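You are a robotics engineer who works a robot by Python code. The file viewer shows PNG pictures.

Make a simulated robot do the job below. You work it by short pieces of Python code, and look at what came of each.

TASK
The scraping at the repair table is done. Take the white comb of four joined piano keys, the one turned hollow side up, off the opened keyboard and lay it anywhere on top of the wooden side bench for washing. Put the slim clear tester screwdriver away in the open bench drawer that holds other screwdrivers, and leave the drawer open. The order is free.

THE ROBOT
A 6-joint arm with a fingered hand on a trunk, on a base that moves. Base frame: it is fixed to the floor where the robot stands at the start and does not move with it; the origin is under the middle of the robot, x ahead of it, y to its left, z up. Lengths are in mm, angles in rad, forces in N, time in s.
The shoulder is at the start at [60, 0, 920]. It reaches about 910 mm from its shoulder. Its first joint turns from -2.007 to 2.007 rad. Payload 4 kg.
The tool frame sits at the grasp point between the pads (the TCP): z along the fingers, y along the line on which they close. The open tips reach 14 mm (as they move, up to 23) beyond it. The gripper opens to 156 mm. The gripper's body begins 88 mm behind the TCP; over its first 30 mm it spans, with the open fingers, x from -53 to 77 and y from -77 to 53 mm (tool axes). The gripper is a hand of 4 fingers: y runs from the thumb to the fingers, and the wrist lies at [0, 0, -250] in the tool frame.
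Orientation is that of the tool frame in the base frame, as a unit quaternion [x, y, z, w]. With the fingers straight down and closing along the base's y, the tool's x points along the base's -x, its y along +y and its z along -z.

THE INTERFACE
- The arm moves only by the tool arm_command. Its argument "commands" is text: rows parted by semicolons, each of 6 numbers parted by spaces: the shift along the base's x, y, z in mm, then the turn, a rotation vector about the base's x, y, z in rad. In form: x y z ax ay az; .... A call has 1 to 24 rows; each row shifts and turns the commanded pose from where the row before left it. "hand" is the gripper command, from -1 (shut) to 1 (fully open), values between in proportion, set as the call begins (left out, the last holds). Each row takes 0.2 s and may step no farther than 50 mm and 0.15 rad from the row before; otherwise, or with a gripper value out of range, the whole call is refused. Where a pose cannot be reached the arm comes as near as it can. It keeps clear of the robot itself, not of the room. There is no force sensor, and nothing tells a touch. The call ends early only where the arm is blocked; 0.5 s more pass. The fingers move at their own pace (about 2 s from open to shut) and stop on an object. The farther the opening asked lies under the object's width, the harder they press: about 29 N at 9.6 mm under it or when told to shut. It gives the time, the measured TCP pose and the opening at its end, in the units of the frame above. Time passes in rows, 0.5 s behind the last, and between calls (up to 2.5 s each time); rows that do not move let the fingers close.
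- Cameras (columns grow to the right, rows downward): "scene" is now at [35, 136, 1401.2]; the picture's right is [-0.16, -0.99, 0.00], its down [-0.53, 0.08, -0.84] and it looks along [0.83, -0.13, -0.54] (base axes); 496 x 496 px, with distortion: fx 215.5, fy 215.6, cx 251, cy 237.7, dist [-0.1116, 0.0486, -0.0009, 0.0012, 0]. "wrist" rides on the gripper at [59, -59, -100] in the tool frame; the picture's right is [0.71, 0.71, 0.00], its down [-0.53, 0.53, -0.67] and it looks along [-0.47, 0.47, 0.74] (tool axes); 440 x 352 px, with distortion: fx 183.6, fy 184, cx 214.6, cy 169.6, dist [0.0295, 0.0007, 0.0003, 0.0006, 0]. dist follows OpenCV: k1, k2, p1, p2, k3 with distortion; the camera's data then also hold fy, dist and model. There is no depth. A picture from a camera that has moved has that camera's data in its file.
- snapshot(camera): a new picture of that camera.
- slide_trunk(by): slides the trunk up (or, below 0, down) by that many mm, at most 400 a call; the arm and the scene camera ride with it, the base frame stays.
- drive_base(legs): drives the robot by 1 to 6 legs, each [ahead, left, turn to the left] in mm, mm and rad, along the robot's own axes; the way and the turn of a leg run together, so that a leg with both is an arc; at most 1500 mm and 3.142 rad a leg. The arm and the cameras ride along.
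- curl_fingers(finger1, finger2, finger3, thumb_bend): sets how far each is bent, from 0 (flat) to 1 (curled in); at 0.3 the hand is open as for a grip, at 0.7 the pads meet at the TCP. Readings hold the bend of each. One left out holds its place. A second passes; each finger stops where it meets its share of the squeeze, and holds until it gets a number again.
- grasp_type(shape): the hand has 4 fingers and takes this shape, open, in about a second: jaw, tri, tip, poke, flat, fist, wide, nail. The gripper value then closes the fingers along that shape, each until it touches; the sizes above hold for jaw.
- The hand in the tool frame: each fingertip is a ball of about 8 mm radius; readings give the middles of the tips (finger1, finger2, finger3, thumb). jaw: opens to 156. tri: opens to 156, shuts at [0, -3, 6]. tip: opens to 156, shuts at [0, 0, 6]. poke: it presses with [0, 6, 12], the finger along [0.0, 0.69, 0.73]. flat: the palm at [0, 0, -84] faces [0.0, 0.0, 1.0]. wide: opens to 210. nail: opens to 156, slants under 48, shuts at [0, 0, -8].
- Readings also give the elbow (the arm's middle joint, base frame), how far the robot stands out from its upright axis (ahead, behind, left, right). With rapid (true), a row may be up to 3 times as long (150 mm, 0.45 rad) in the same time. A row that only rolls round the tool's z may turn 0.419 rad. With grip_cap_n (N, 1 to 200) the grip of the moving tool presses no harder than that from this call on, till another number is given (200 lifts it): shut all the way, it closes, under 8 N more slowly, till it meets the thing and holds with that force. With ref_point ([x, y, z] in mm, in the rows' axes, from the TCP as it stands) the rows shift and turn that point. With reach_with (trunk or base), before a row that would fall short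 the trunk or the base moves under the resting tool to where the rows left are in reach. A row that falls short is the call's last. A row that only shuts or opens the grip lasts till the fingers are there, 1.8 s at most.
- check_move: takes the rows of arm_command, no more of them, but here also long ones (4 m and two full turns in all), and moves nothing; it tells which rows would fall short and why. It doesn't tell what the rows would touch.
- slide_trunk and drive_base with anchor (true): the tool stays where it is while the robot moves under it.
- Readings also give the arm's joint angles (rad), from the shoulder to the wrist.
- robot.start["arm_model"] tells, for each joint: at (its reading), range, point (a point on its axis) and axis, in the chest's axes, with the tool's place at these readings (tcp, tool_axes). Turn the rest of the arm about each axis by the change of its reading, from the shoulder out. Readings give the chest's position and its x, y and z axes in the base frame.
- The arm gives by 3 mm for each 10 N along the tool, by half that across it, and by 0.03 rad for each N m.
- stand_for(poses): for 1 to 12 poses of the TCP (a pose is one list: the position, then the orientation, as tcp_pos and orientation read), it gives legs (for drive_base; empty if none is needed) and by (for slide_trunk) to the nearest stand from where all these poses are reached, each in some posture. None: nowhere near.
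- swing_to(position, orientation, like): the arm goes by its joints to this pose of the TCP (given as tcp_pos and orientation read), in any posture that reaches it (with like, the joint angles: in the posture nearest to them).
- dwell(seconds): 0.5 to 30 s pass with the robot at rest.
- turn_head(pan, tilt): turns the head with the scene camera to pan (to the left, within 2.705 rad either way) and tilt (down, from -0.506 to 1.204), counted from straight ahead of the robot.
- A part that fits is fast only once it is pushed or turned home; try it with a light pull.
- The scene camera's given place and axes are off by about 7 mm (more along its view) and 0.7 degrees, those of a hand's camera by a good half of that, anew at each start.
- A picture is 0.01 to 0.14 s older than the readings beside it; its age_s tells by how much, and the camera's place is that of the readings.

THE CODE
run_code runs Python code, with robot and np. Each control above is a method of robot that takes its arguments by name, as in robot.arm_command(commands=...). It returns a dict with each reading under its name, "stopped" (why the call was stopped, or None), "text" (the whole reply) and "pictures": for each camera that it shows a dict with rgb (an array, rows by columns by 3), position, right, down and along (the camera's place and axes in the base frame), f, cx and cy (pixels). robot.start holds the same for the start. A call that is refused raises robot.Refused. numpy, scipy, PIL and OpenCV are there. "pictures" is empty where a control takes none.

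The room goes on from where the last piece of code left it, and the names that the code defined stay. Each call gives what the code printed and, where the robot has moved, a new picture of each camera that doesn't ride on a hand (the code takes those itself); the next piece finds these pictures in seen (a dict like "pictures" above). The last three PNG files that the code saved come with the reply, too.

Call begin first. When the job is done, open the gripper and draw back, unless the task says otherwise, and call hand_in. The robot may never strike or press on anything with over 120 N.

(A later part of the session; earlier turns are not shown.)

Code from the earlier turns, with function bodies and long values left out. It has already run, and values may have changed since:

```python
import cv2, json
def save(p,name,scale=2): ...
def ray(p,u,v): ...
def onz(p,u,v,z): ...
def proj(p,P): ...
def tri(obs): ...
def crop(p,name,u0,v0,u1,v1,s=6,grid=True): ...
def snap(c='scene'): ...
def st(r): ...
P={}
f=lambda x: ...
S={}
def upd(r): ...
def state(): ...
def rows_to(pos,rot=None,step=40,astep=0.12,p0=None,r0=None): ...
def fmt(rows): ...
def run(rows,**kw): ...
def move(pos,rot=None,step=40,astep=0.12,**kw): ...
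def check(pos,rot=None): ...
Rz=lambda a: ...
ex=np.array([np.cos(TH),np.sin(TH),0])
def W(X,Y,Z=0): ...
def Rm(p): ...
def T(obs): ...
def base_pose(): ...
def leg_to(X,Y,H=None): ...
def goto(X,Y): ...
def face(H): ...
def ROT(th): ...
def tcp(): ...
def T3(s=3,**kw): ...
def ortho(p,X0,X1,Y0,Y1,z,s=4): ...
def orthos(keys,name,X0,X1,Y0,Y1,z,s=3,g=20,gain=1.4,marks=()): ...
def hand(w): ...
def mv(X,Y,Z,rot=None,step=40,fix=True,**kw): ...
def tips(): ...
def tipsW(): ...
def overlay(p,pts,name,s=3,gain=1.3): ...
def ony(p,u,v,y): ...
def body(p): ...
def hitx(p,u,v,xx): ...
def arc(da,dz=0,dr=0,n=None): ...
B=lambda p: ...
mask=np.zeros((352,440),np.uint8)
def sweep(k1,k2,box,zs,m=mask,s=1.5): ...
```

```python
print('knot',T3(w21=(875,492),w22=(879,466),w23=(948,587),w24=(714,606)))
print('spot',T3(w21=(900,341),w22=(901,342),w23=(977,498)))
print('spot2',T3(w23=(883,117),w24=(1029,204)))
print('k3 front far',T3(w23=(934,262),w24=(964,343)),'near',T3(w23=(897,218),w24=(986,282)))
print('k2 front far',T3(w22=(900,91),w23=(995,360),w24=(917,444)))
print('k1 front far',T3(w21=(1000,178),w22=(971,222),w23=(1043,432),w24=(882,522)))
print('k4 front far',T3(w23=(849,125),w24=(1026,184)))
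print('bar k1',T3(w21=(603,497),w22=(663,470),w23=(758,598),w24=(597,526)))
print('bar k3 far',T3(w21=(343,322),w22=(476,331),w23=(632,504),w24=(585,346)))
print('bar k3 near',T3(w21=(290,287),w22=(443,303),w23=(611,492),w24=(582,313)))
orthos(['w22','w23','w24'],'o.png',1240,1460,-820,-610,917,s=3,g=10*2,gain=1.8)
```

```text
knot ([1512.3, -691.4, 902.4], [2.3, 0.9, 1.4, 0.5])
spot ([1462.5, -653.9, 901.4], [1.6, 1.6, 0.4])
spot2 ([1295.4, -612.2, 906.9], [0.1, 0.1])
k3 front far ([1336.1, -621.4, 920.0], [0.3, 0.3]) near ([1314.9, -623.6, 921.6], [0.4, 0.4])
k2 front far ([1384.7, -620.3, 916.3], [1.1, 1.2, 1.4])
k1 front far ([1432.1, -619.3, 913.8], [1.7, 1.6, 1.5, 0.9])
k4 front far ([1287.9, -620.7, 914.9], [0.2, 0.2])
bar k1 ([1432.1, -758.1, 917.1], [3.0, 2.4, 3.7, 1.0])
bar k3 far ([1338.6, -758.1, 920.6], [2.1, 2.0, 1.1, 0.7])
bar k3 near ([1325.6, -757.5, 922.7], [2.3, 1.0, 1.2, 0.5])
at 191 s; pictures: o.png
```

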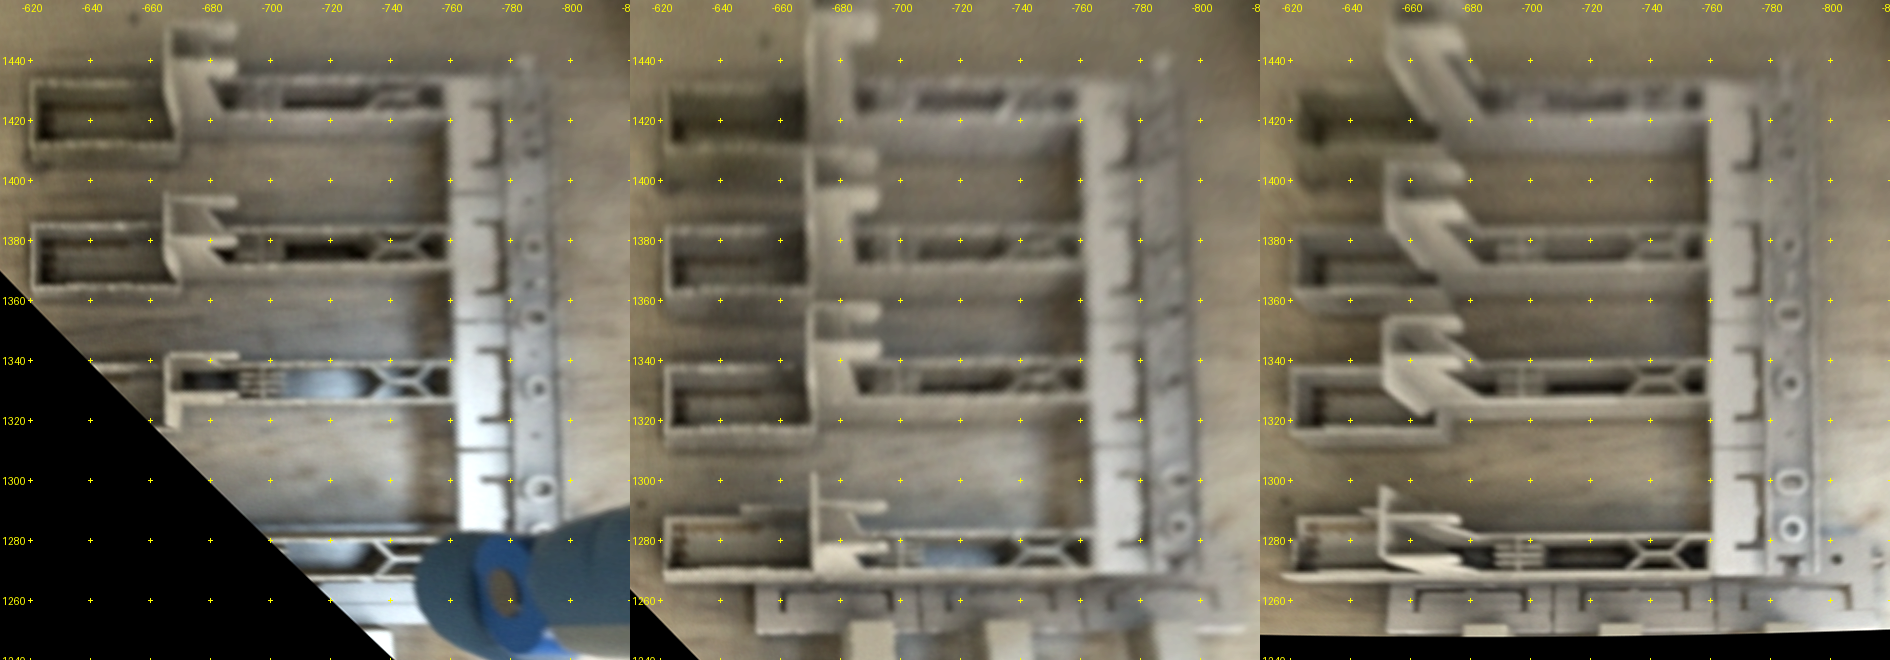

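```python
mv(1355.5,-711,985,ROT(-np.pi/2),step=20,hand=hand(70)); state()
mv(1355.5,-711,919,ROT(-np.pi/2),step=10); print(tips())
P['w25']=snap('wrist'); overlay(P['w25'],tipsW(),'w9.png',gain=1.6)
```

```text
tcp [1354.8, -711.6, 984.6] w 70.8
tcp [1356.3, -710.2, 918.6] w 70.8
[[1356.6, -595.2, 930.9], [1399.9, -710.0, 912.2], [1356.2, -823.1, 926.8], [1313.2, -709.7, 912.7]]
at 198 s; pictures: scene, w9.png
```

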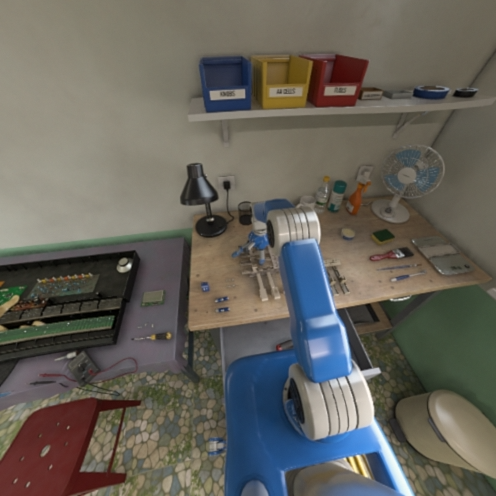

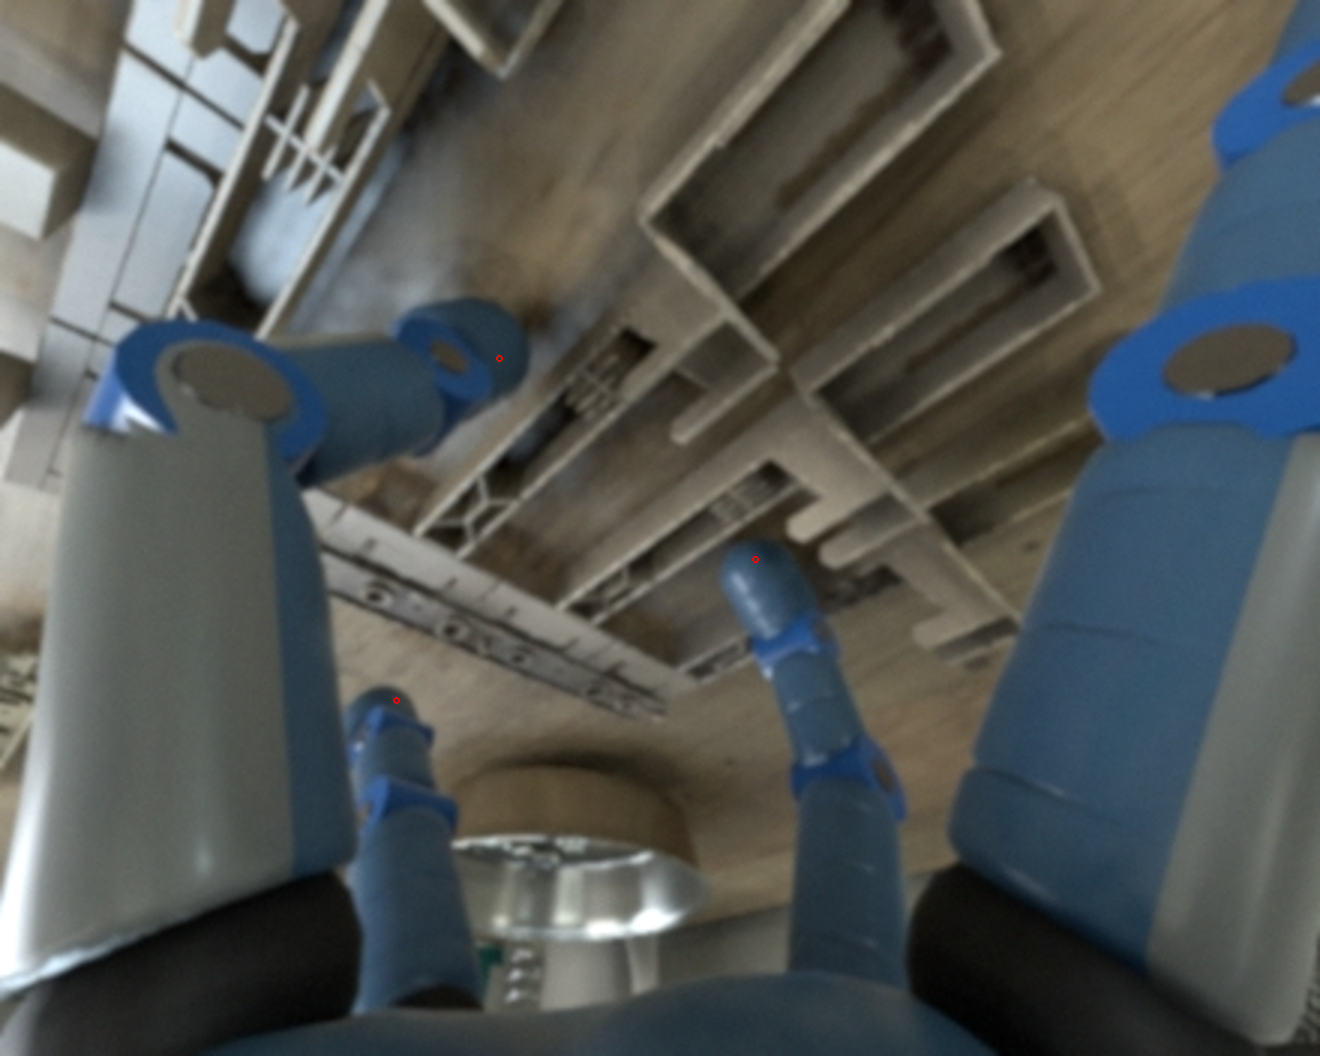

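```python
r=run([np.zeros(6)]*5,hand=hand(40),grip_cap_n=10); print(r['gripper_width'])
if 52<r['gripper_width']<64:
    up=[np.array([0,0,3.5,0,0,0])]*3; sh=[np.r_[ex*8,0,0,0,0][:6]]*6
    sh=[np.r_[ex*8,np.zeros(3)]]*6
    r=run(up+[np.zeros(6)]); print(tcp(),r['gripper_width']); P['w26']=snap('wrist')
    r=run(sh+[np.zeros(6)]+[np.array([0,0,-3.0,0,0,0])]*4); state(); print(tcp(),S['gripper_width'])
    P['w27']=snap('wrist'); overlay(P['w26'],tipsW()[:1],'w8.png',s=2,gain=1.6); overlay(P['w27'],tipsW(),'w9.png',gain=1.6)
```

```text
54.3
[1355.6, -710.0, 929.4] 54.3
[1402.4, -710.2, 919.4] 54.3
at 204 s; pictures: scene, w8.png, w9.png
```

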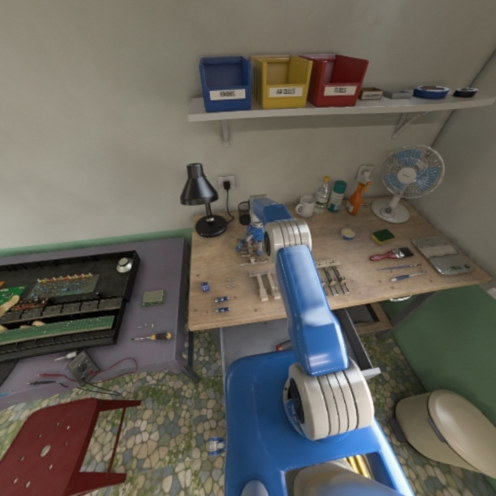

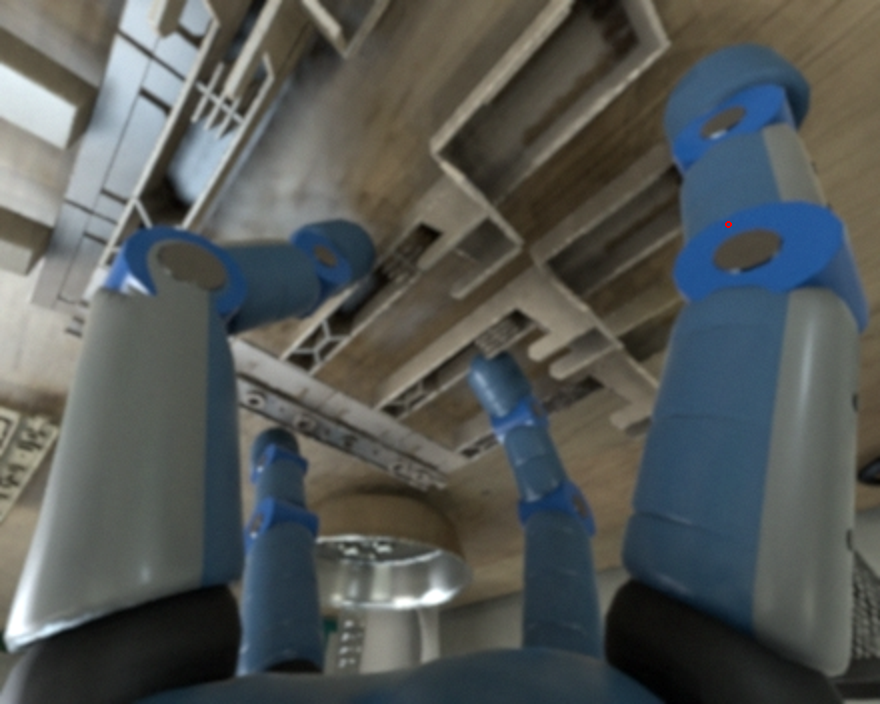

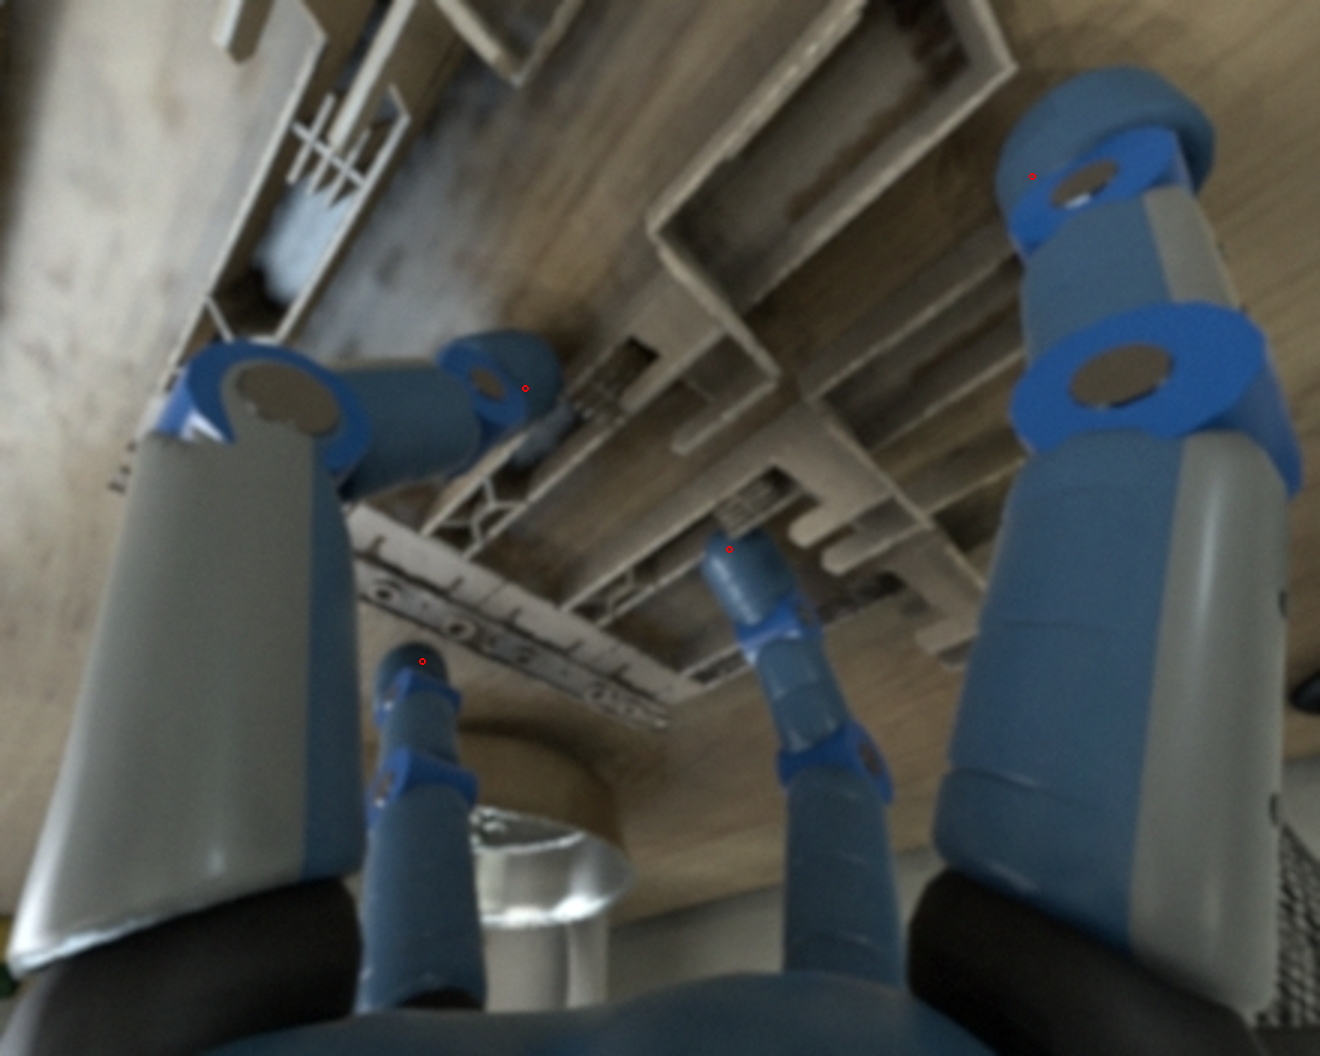

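```python
r=run([np.zeros(6)]*5,hand=hand(70)); state(); print(S['gripper_width'],tips())
run([np.array([0,0,5,0,0,0])]*4+[np.array([0,0,12,0,0,0])]*5)
mv(1360,-725,1020,ROT(-np.pi/2+0.8),step=20,fix=False,hand=1); state()
P['w28']=snap('wrist'); save(P['w28'],'w9.png',3)
mv(1130,-730,1080,ROT(-np.pi/2+0.8),step=30,fix=False)
P['w29']=snap('wrist'); save(P['w29'],'w8.png',3)
```

```text
69.1 [[1403.5, -595.6, 931.0], [1445.7, -710.2, 913.3], [1402.2, -817.6, 923.8], [1359.5, -710.2, 913.2]]
tcp [1359.6, -726.2, 1019.4] w 155.3
tcp [1129.7, -729.6, 1081.0] w 155.3
at 215 s; pictures: scene, w9.png, w8.png
```

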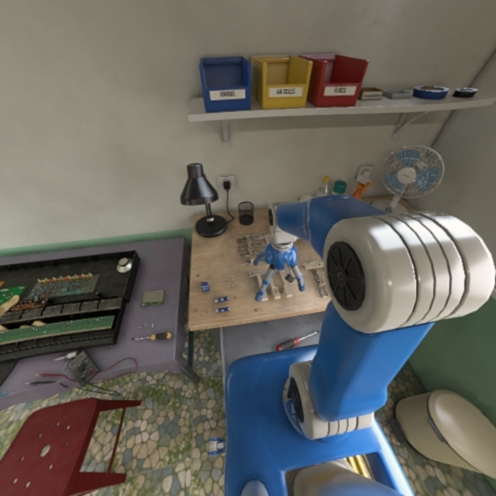

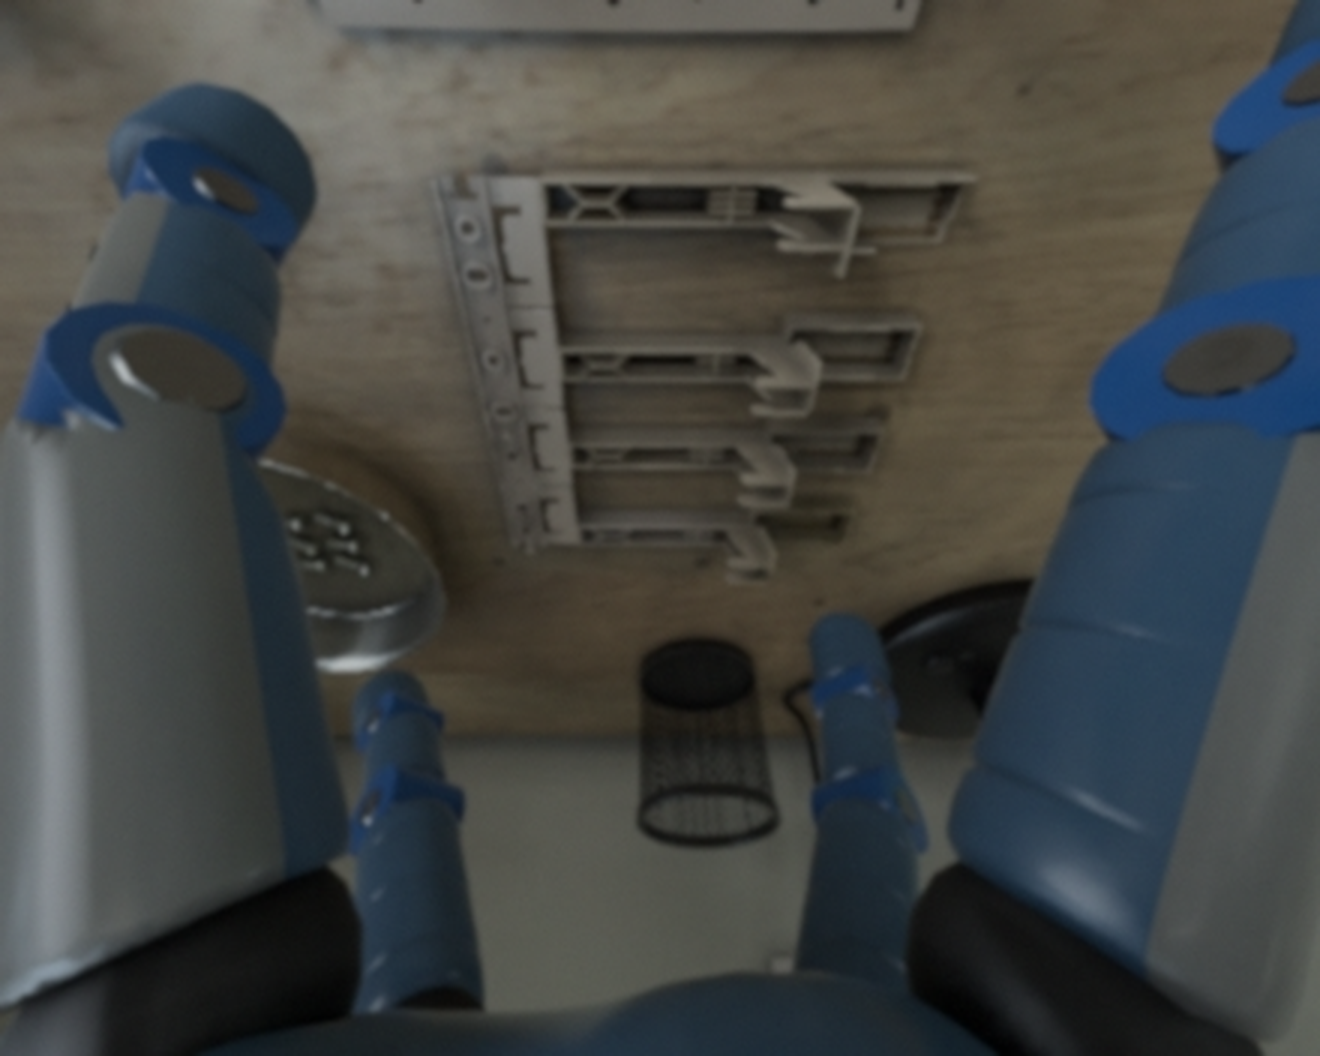

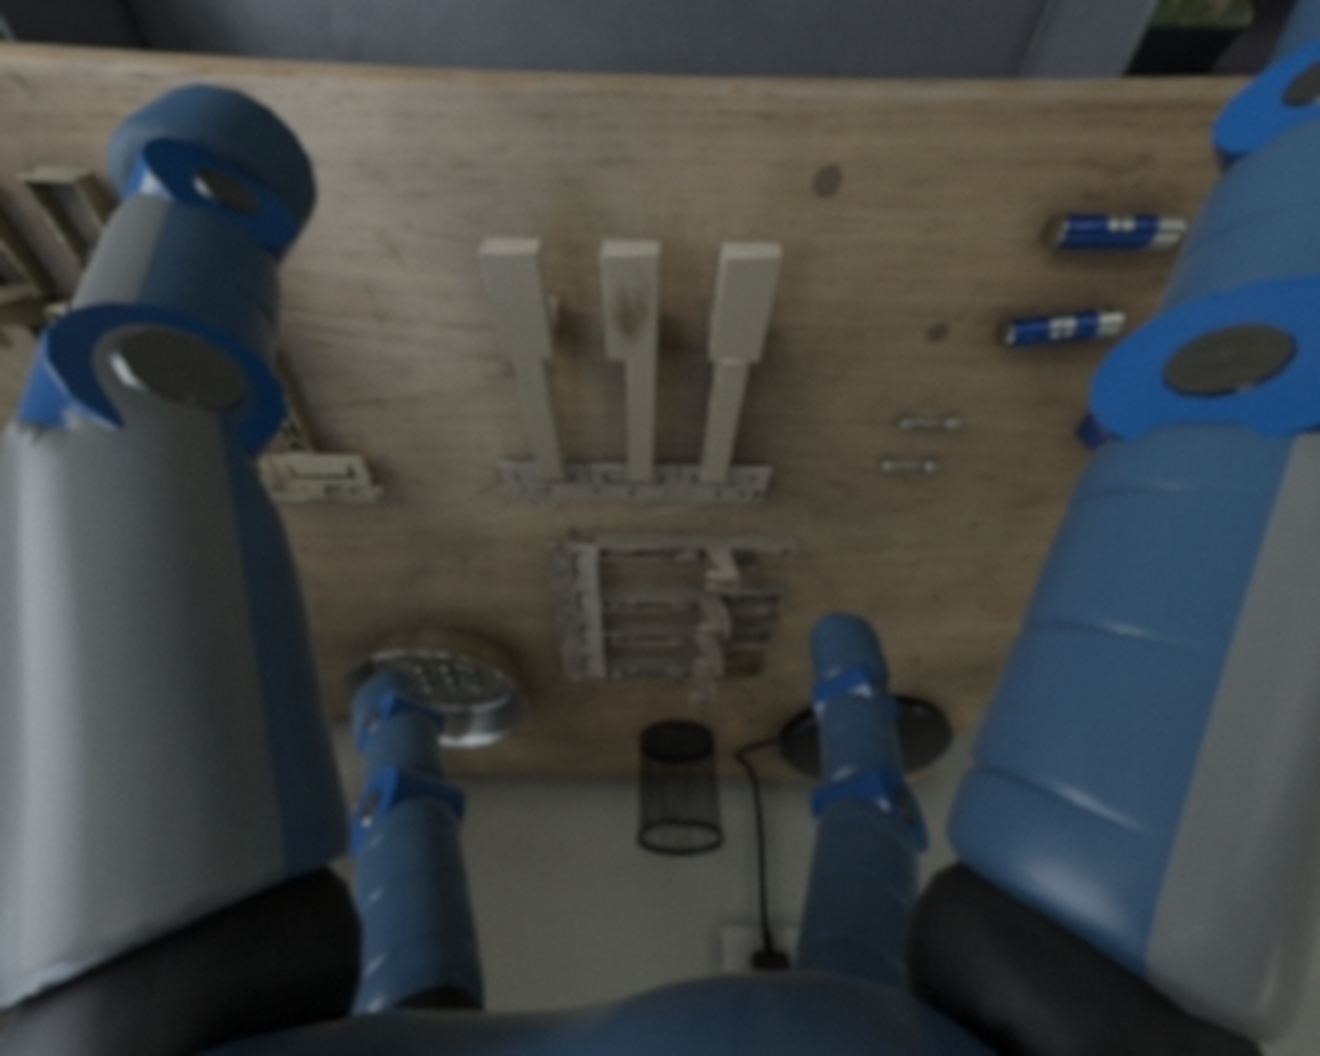

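```python
goto(430,-760); state(); print(tcp())
mv(880,-760,1000,ROT(-np.pi/2+0.8),step=30,fix=False)
P['x1']=snap('wrist'); save(P['x1'],'w7.png',3)
mv(900,-880,980,ROT(-np.pi/2+0.8),step=30,fix=False)
P['x2']=snap('wrist'); save(P['x2'],'w8.png',3)
mv(900,-650,980,ROT(-np.pi/2),step=30,fix=False)
P['x3']=snap('wrist'); save(P['x3'],'w9.png',3)
```

```text
None ([429.8, -757.2], 0.005)
[843.1, -761.3, 1080.6]
tcp [879.2, -761.2, 1000.3] w 155.3
tcp [902.1, -878.2, 979.3] w 155.3
tcp [901.9, -652.7, 979.5] w 155.3
at 229 s; pictures: scene, w7.png, w8.png, w9.png
```

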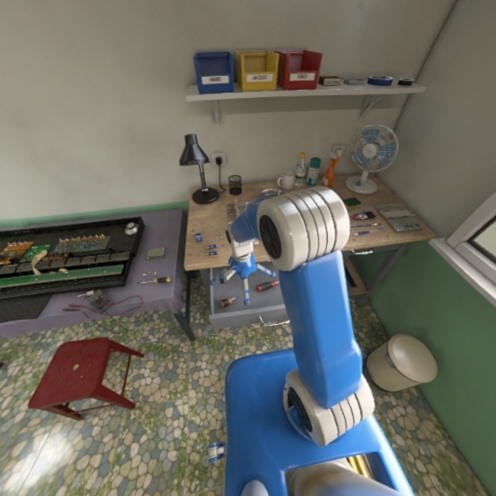

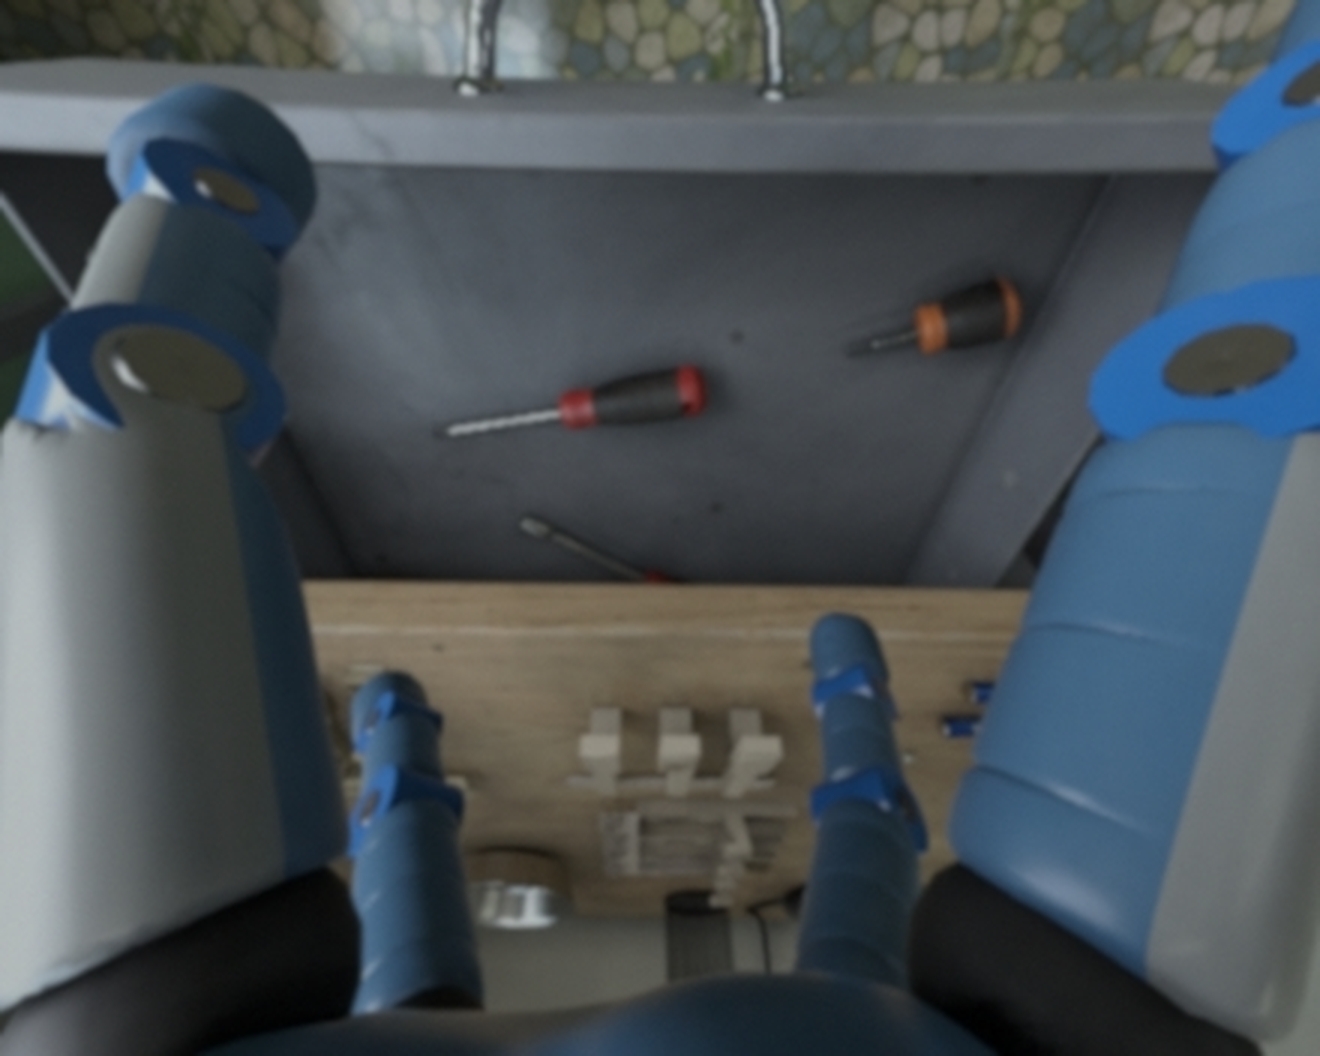

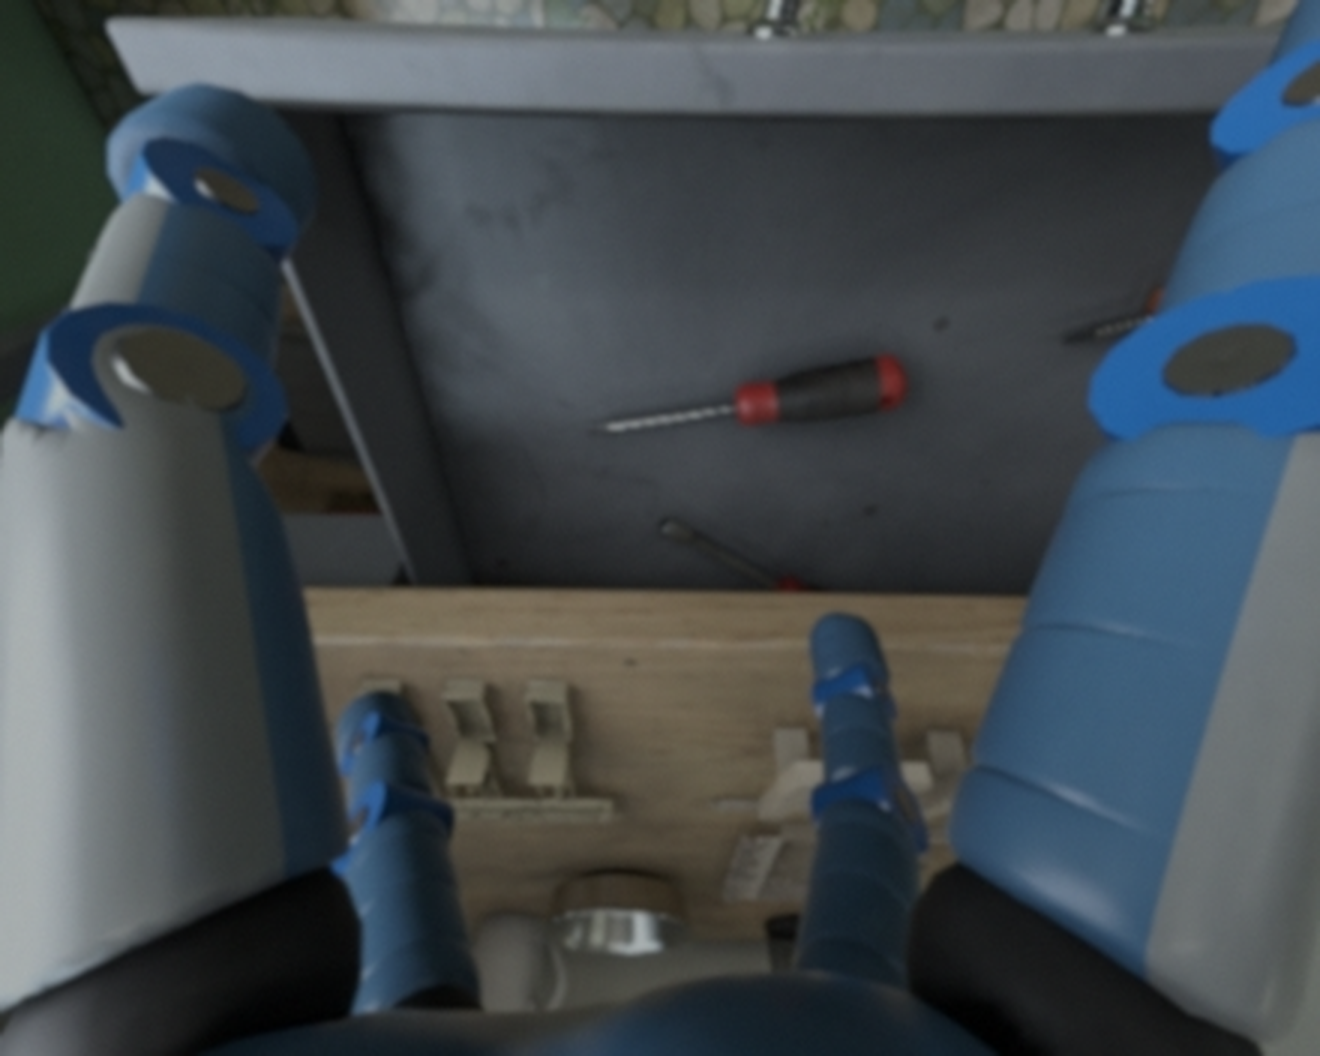

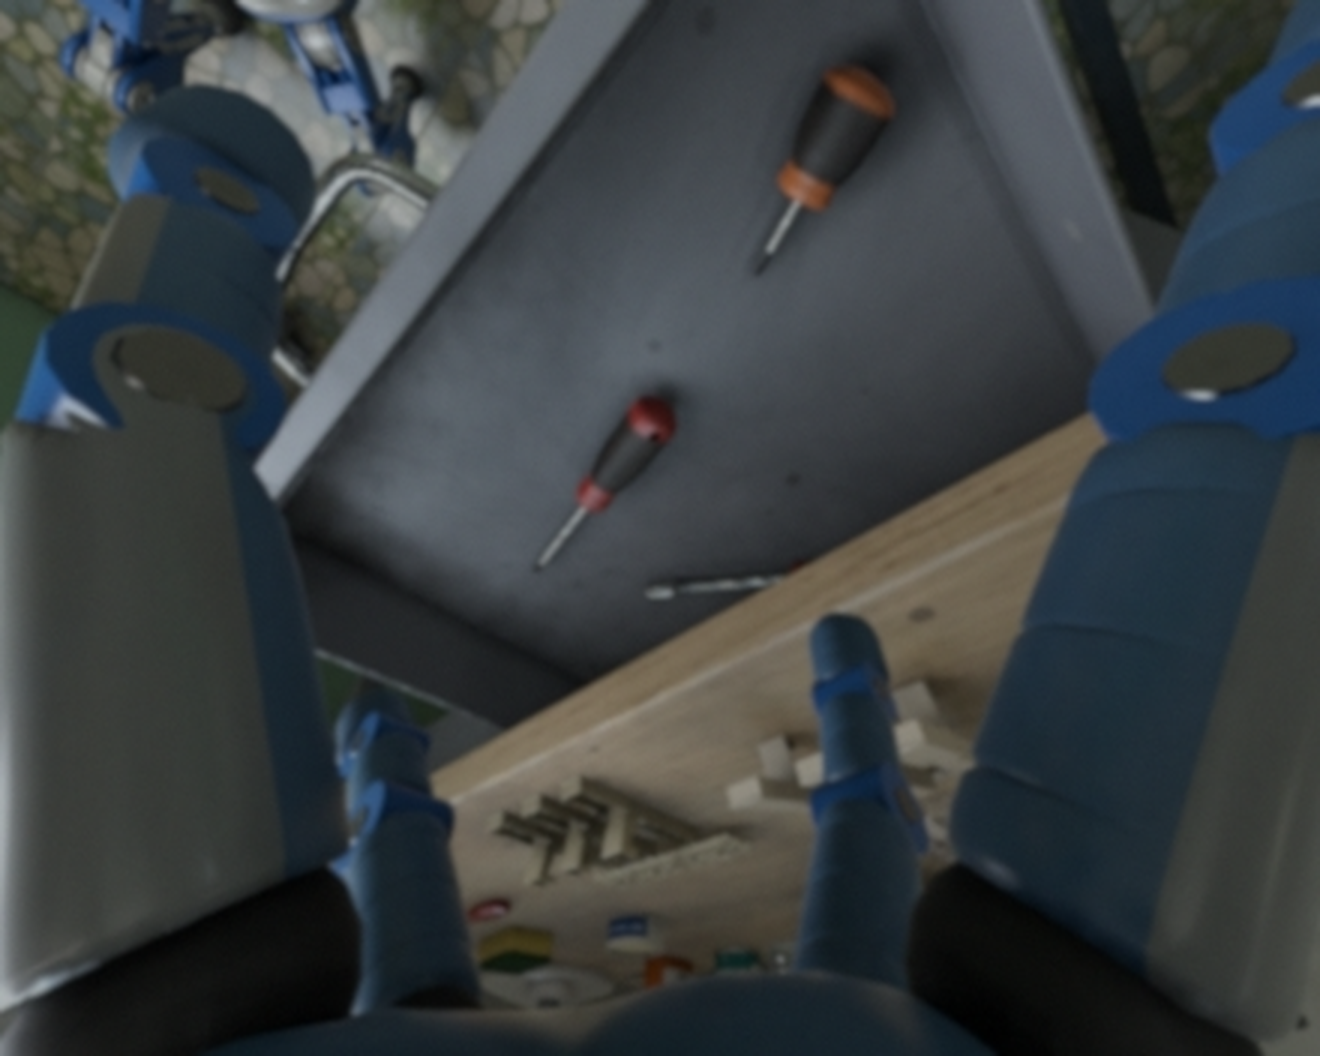

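```python
print('spot',T3(x1=(737,336),x2=(940,323),x3=(655,345)))
print('spot2',T3(x1=(716,507),x2=(870,511),x3=(793,479)))
print('spot3',T3(x1=(979,178),x3=(705,20)))
print('red tip',T3(x1=(437,433),x2=(594,430),x3=(536,572)))
print('red end',T3(x1=(704,390),x2=(906,380),x3=(659,403)))
print('panel corner',T3(x2=(107,22),x3=(254,468)),T3(x2=(141,93),x3=(281,500)))
print('scratch',T3(x1=(372,138),x2=(712,75)))
print('bench mark',T3(x1=(438,647),x2=(630,661),x3=(595,749)))
print('bench edge',[Rm(onz(P[k],u/3,v/3,904)).tolist() for k,u,v in[('x1',600,632),('x2',600,642),('x3',750,648),('w29',700,95)]])
print('panel in',[Rm(onz(P[k],u/3,v/3,868)).tolist() for k,u,v in[('x1',600,170),('x2',700,113),('x3',500,225)]])
orthos(['x1','x2'],'o.png',800,1200,-1060,-490,755,s=1.5,g=50,gain=1.5)
```

```text
spot ([956.6, -698.7, 750.1], [0.4, 0.2, 0.3])
spot2 ([1106.8, -698.2, 752.1], [0.7, 1.0, 0.3])
spot3 ([865.2, -579.6, 751.8], [1.0, 1.0])
red tip ([1029.6, -912.0, 759.9], [1.0, 0.3, 1.1])
red end ([982.2, -718.6, 771.5], [2.4, 1.2, 2.8])
panel corner ([819.0, -1288.1, 496.2], [20.5, 20.5]) ([860.8, -1254.9, 547.2], [15.1, 15.1])
scratch ([833.4, -859.0, 860.7], [0.7, 0.7])
bench mark ([1087.9, -885.0, 903.2], [0.6, 0.3, 0.2])
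bench edge [[1071.1, -784.9, 904.0], [1070.4, -900.5, 904.0], [1066.8, -733.7, 904.0], [1073.5, -709.1, 904.0]]
panel in [[841.2, -777.2, 868.0], [841.5, -862.3, 868.0], [846.8, -668.7, 868.0]]
at 229 s; pictures: o.png
```

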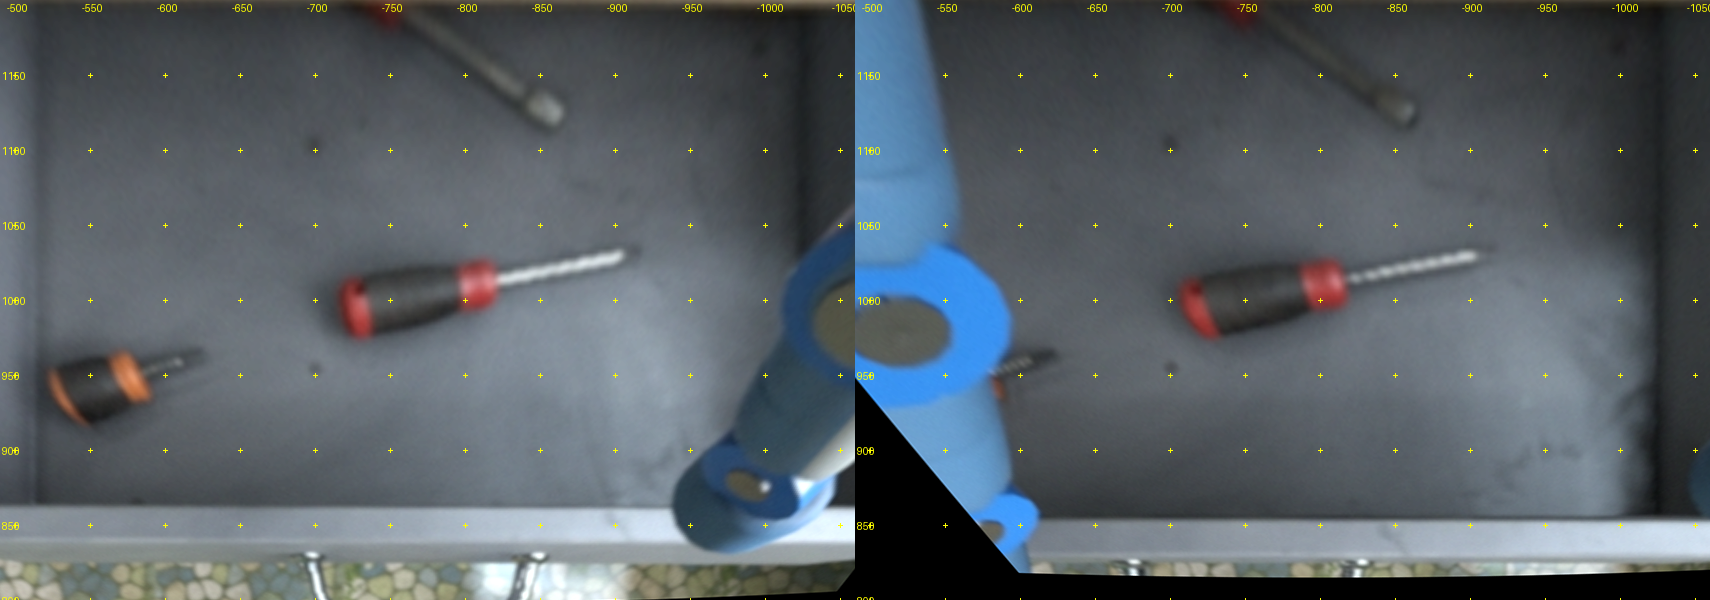

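```python
mv(830,-800,1130,ROT(-np.pi/2),step=35,fix=False)
goto(220,-757); goto(220,700); goto(220,815); goto(530,815)
upd(robot.slide_trunk(by=-130)); st(S); print(tcp())
r=robot.turn_head(pan=-0.2,tilt=0.9); P['g1']=snap(); save(P['g1'],'a1.png')
```

```text
tcp [829.8, -800.3, 1129.3] w 155.3
None ([220.7, -761.8], 0.0)
None ([224.9, 713.7], -0.015)
None ([215.5, 815.6], -0.013)
None ([532.1, 819.8], -0.01)
{'t': 264.4, 'stopped': None, 'tcp_pos': [1176.4, 296.5, 999.4], 'orientation': [0.848, 0.53, 0.002, 0.0], 'gripper_width': 155.3, 'joint angles': [0.119, -0.056, 0.0, 2.14, 0.003, 1.056, -0.117], 'robot x, y, heading': [833.2, 510.9, -0.455], 'chest position': [832.3, 508.0, 1078.4], 'elbow': [901.4, 469.2, 1388.9]}
[934.2, 774.0, 999.4]
at 265 s; pictures: scene, a1.png
```

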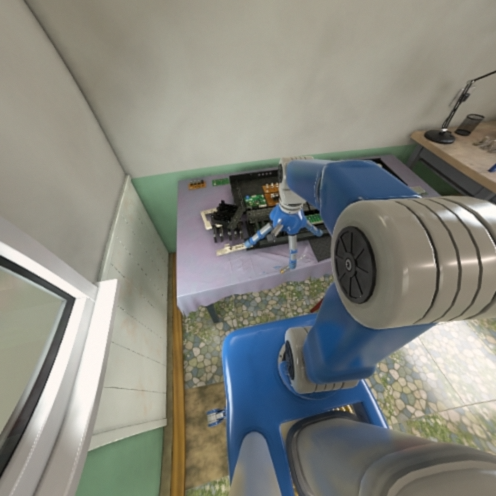

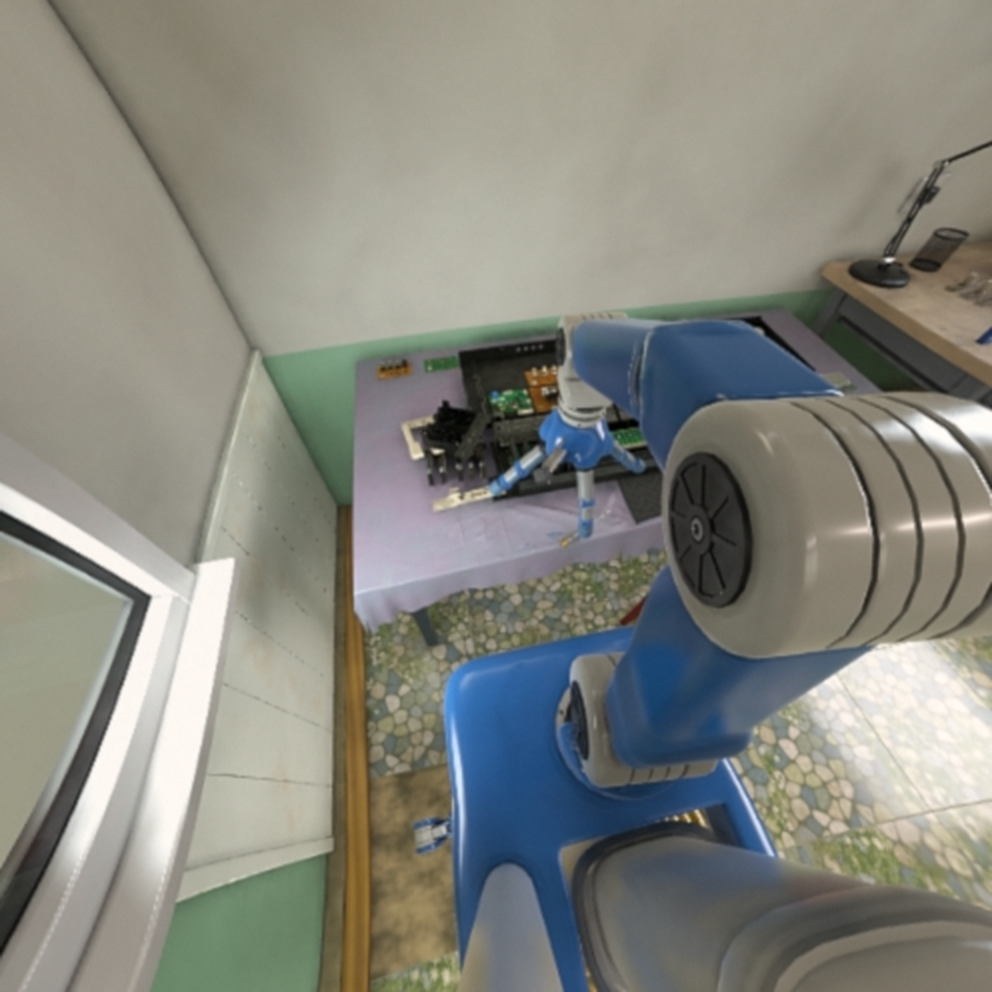

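```python
r=upd(robot.grasp_type(shape='nail')); print(r['fingertips'],r['gripper_width'])
mv(975,730,860,ROT(-np.pi/2+0.42),step=25,fix=False)
P['t1']=snap('wrist'); save(P['t1'],'w7.png',3)
mv(985,680,850,ROT(-np.pi/2+1.1),step=25,fix=False)
P['t2']=snap('wrist'); save(P['t2'],'w8.png',3)
mv(1000,740,850,ROT(-np.pi/2-0.4),step=25,fix=False)
P['t3']=snap('wrist'); save(P['t3'],'w9.png',3)
```

```text
[[114.7, 0.8, -10.7], [0.0, 86.1, 6.2], [-112.8, -0.4, -9.6], [0.2, -86.3, 5.8]] 155.3
tcp [973.2, 729.4, 860.0] w 155.3
tcp [985.7, 679.2, 850.5] w 155.3
tcp [1001.6, 742.8, 849.9] w 155.3
at 276 s; pictures: scene, w7.png, w8.png, w9.png
```

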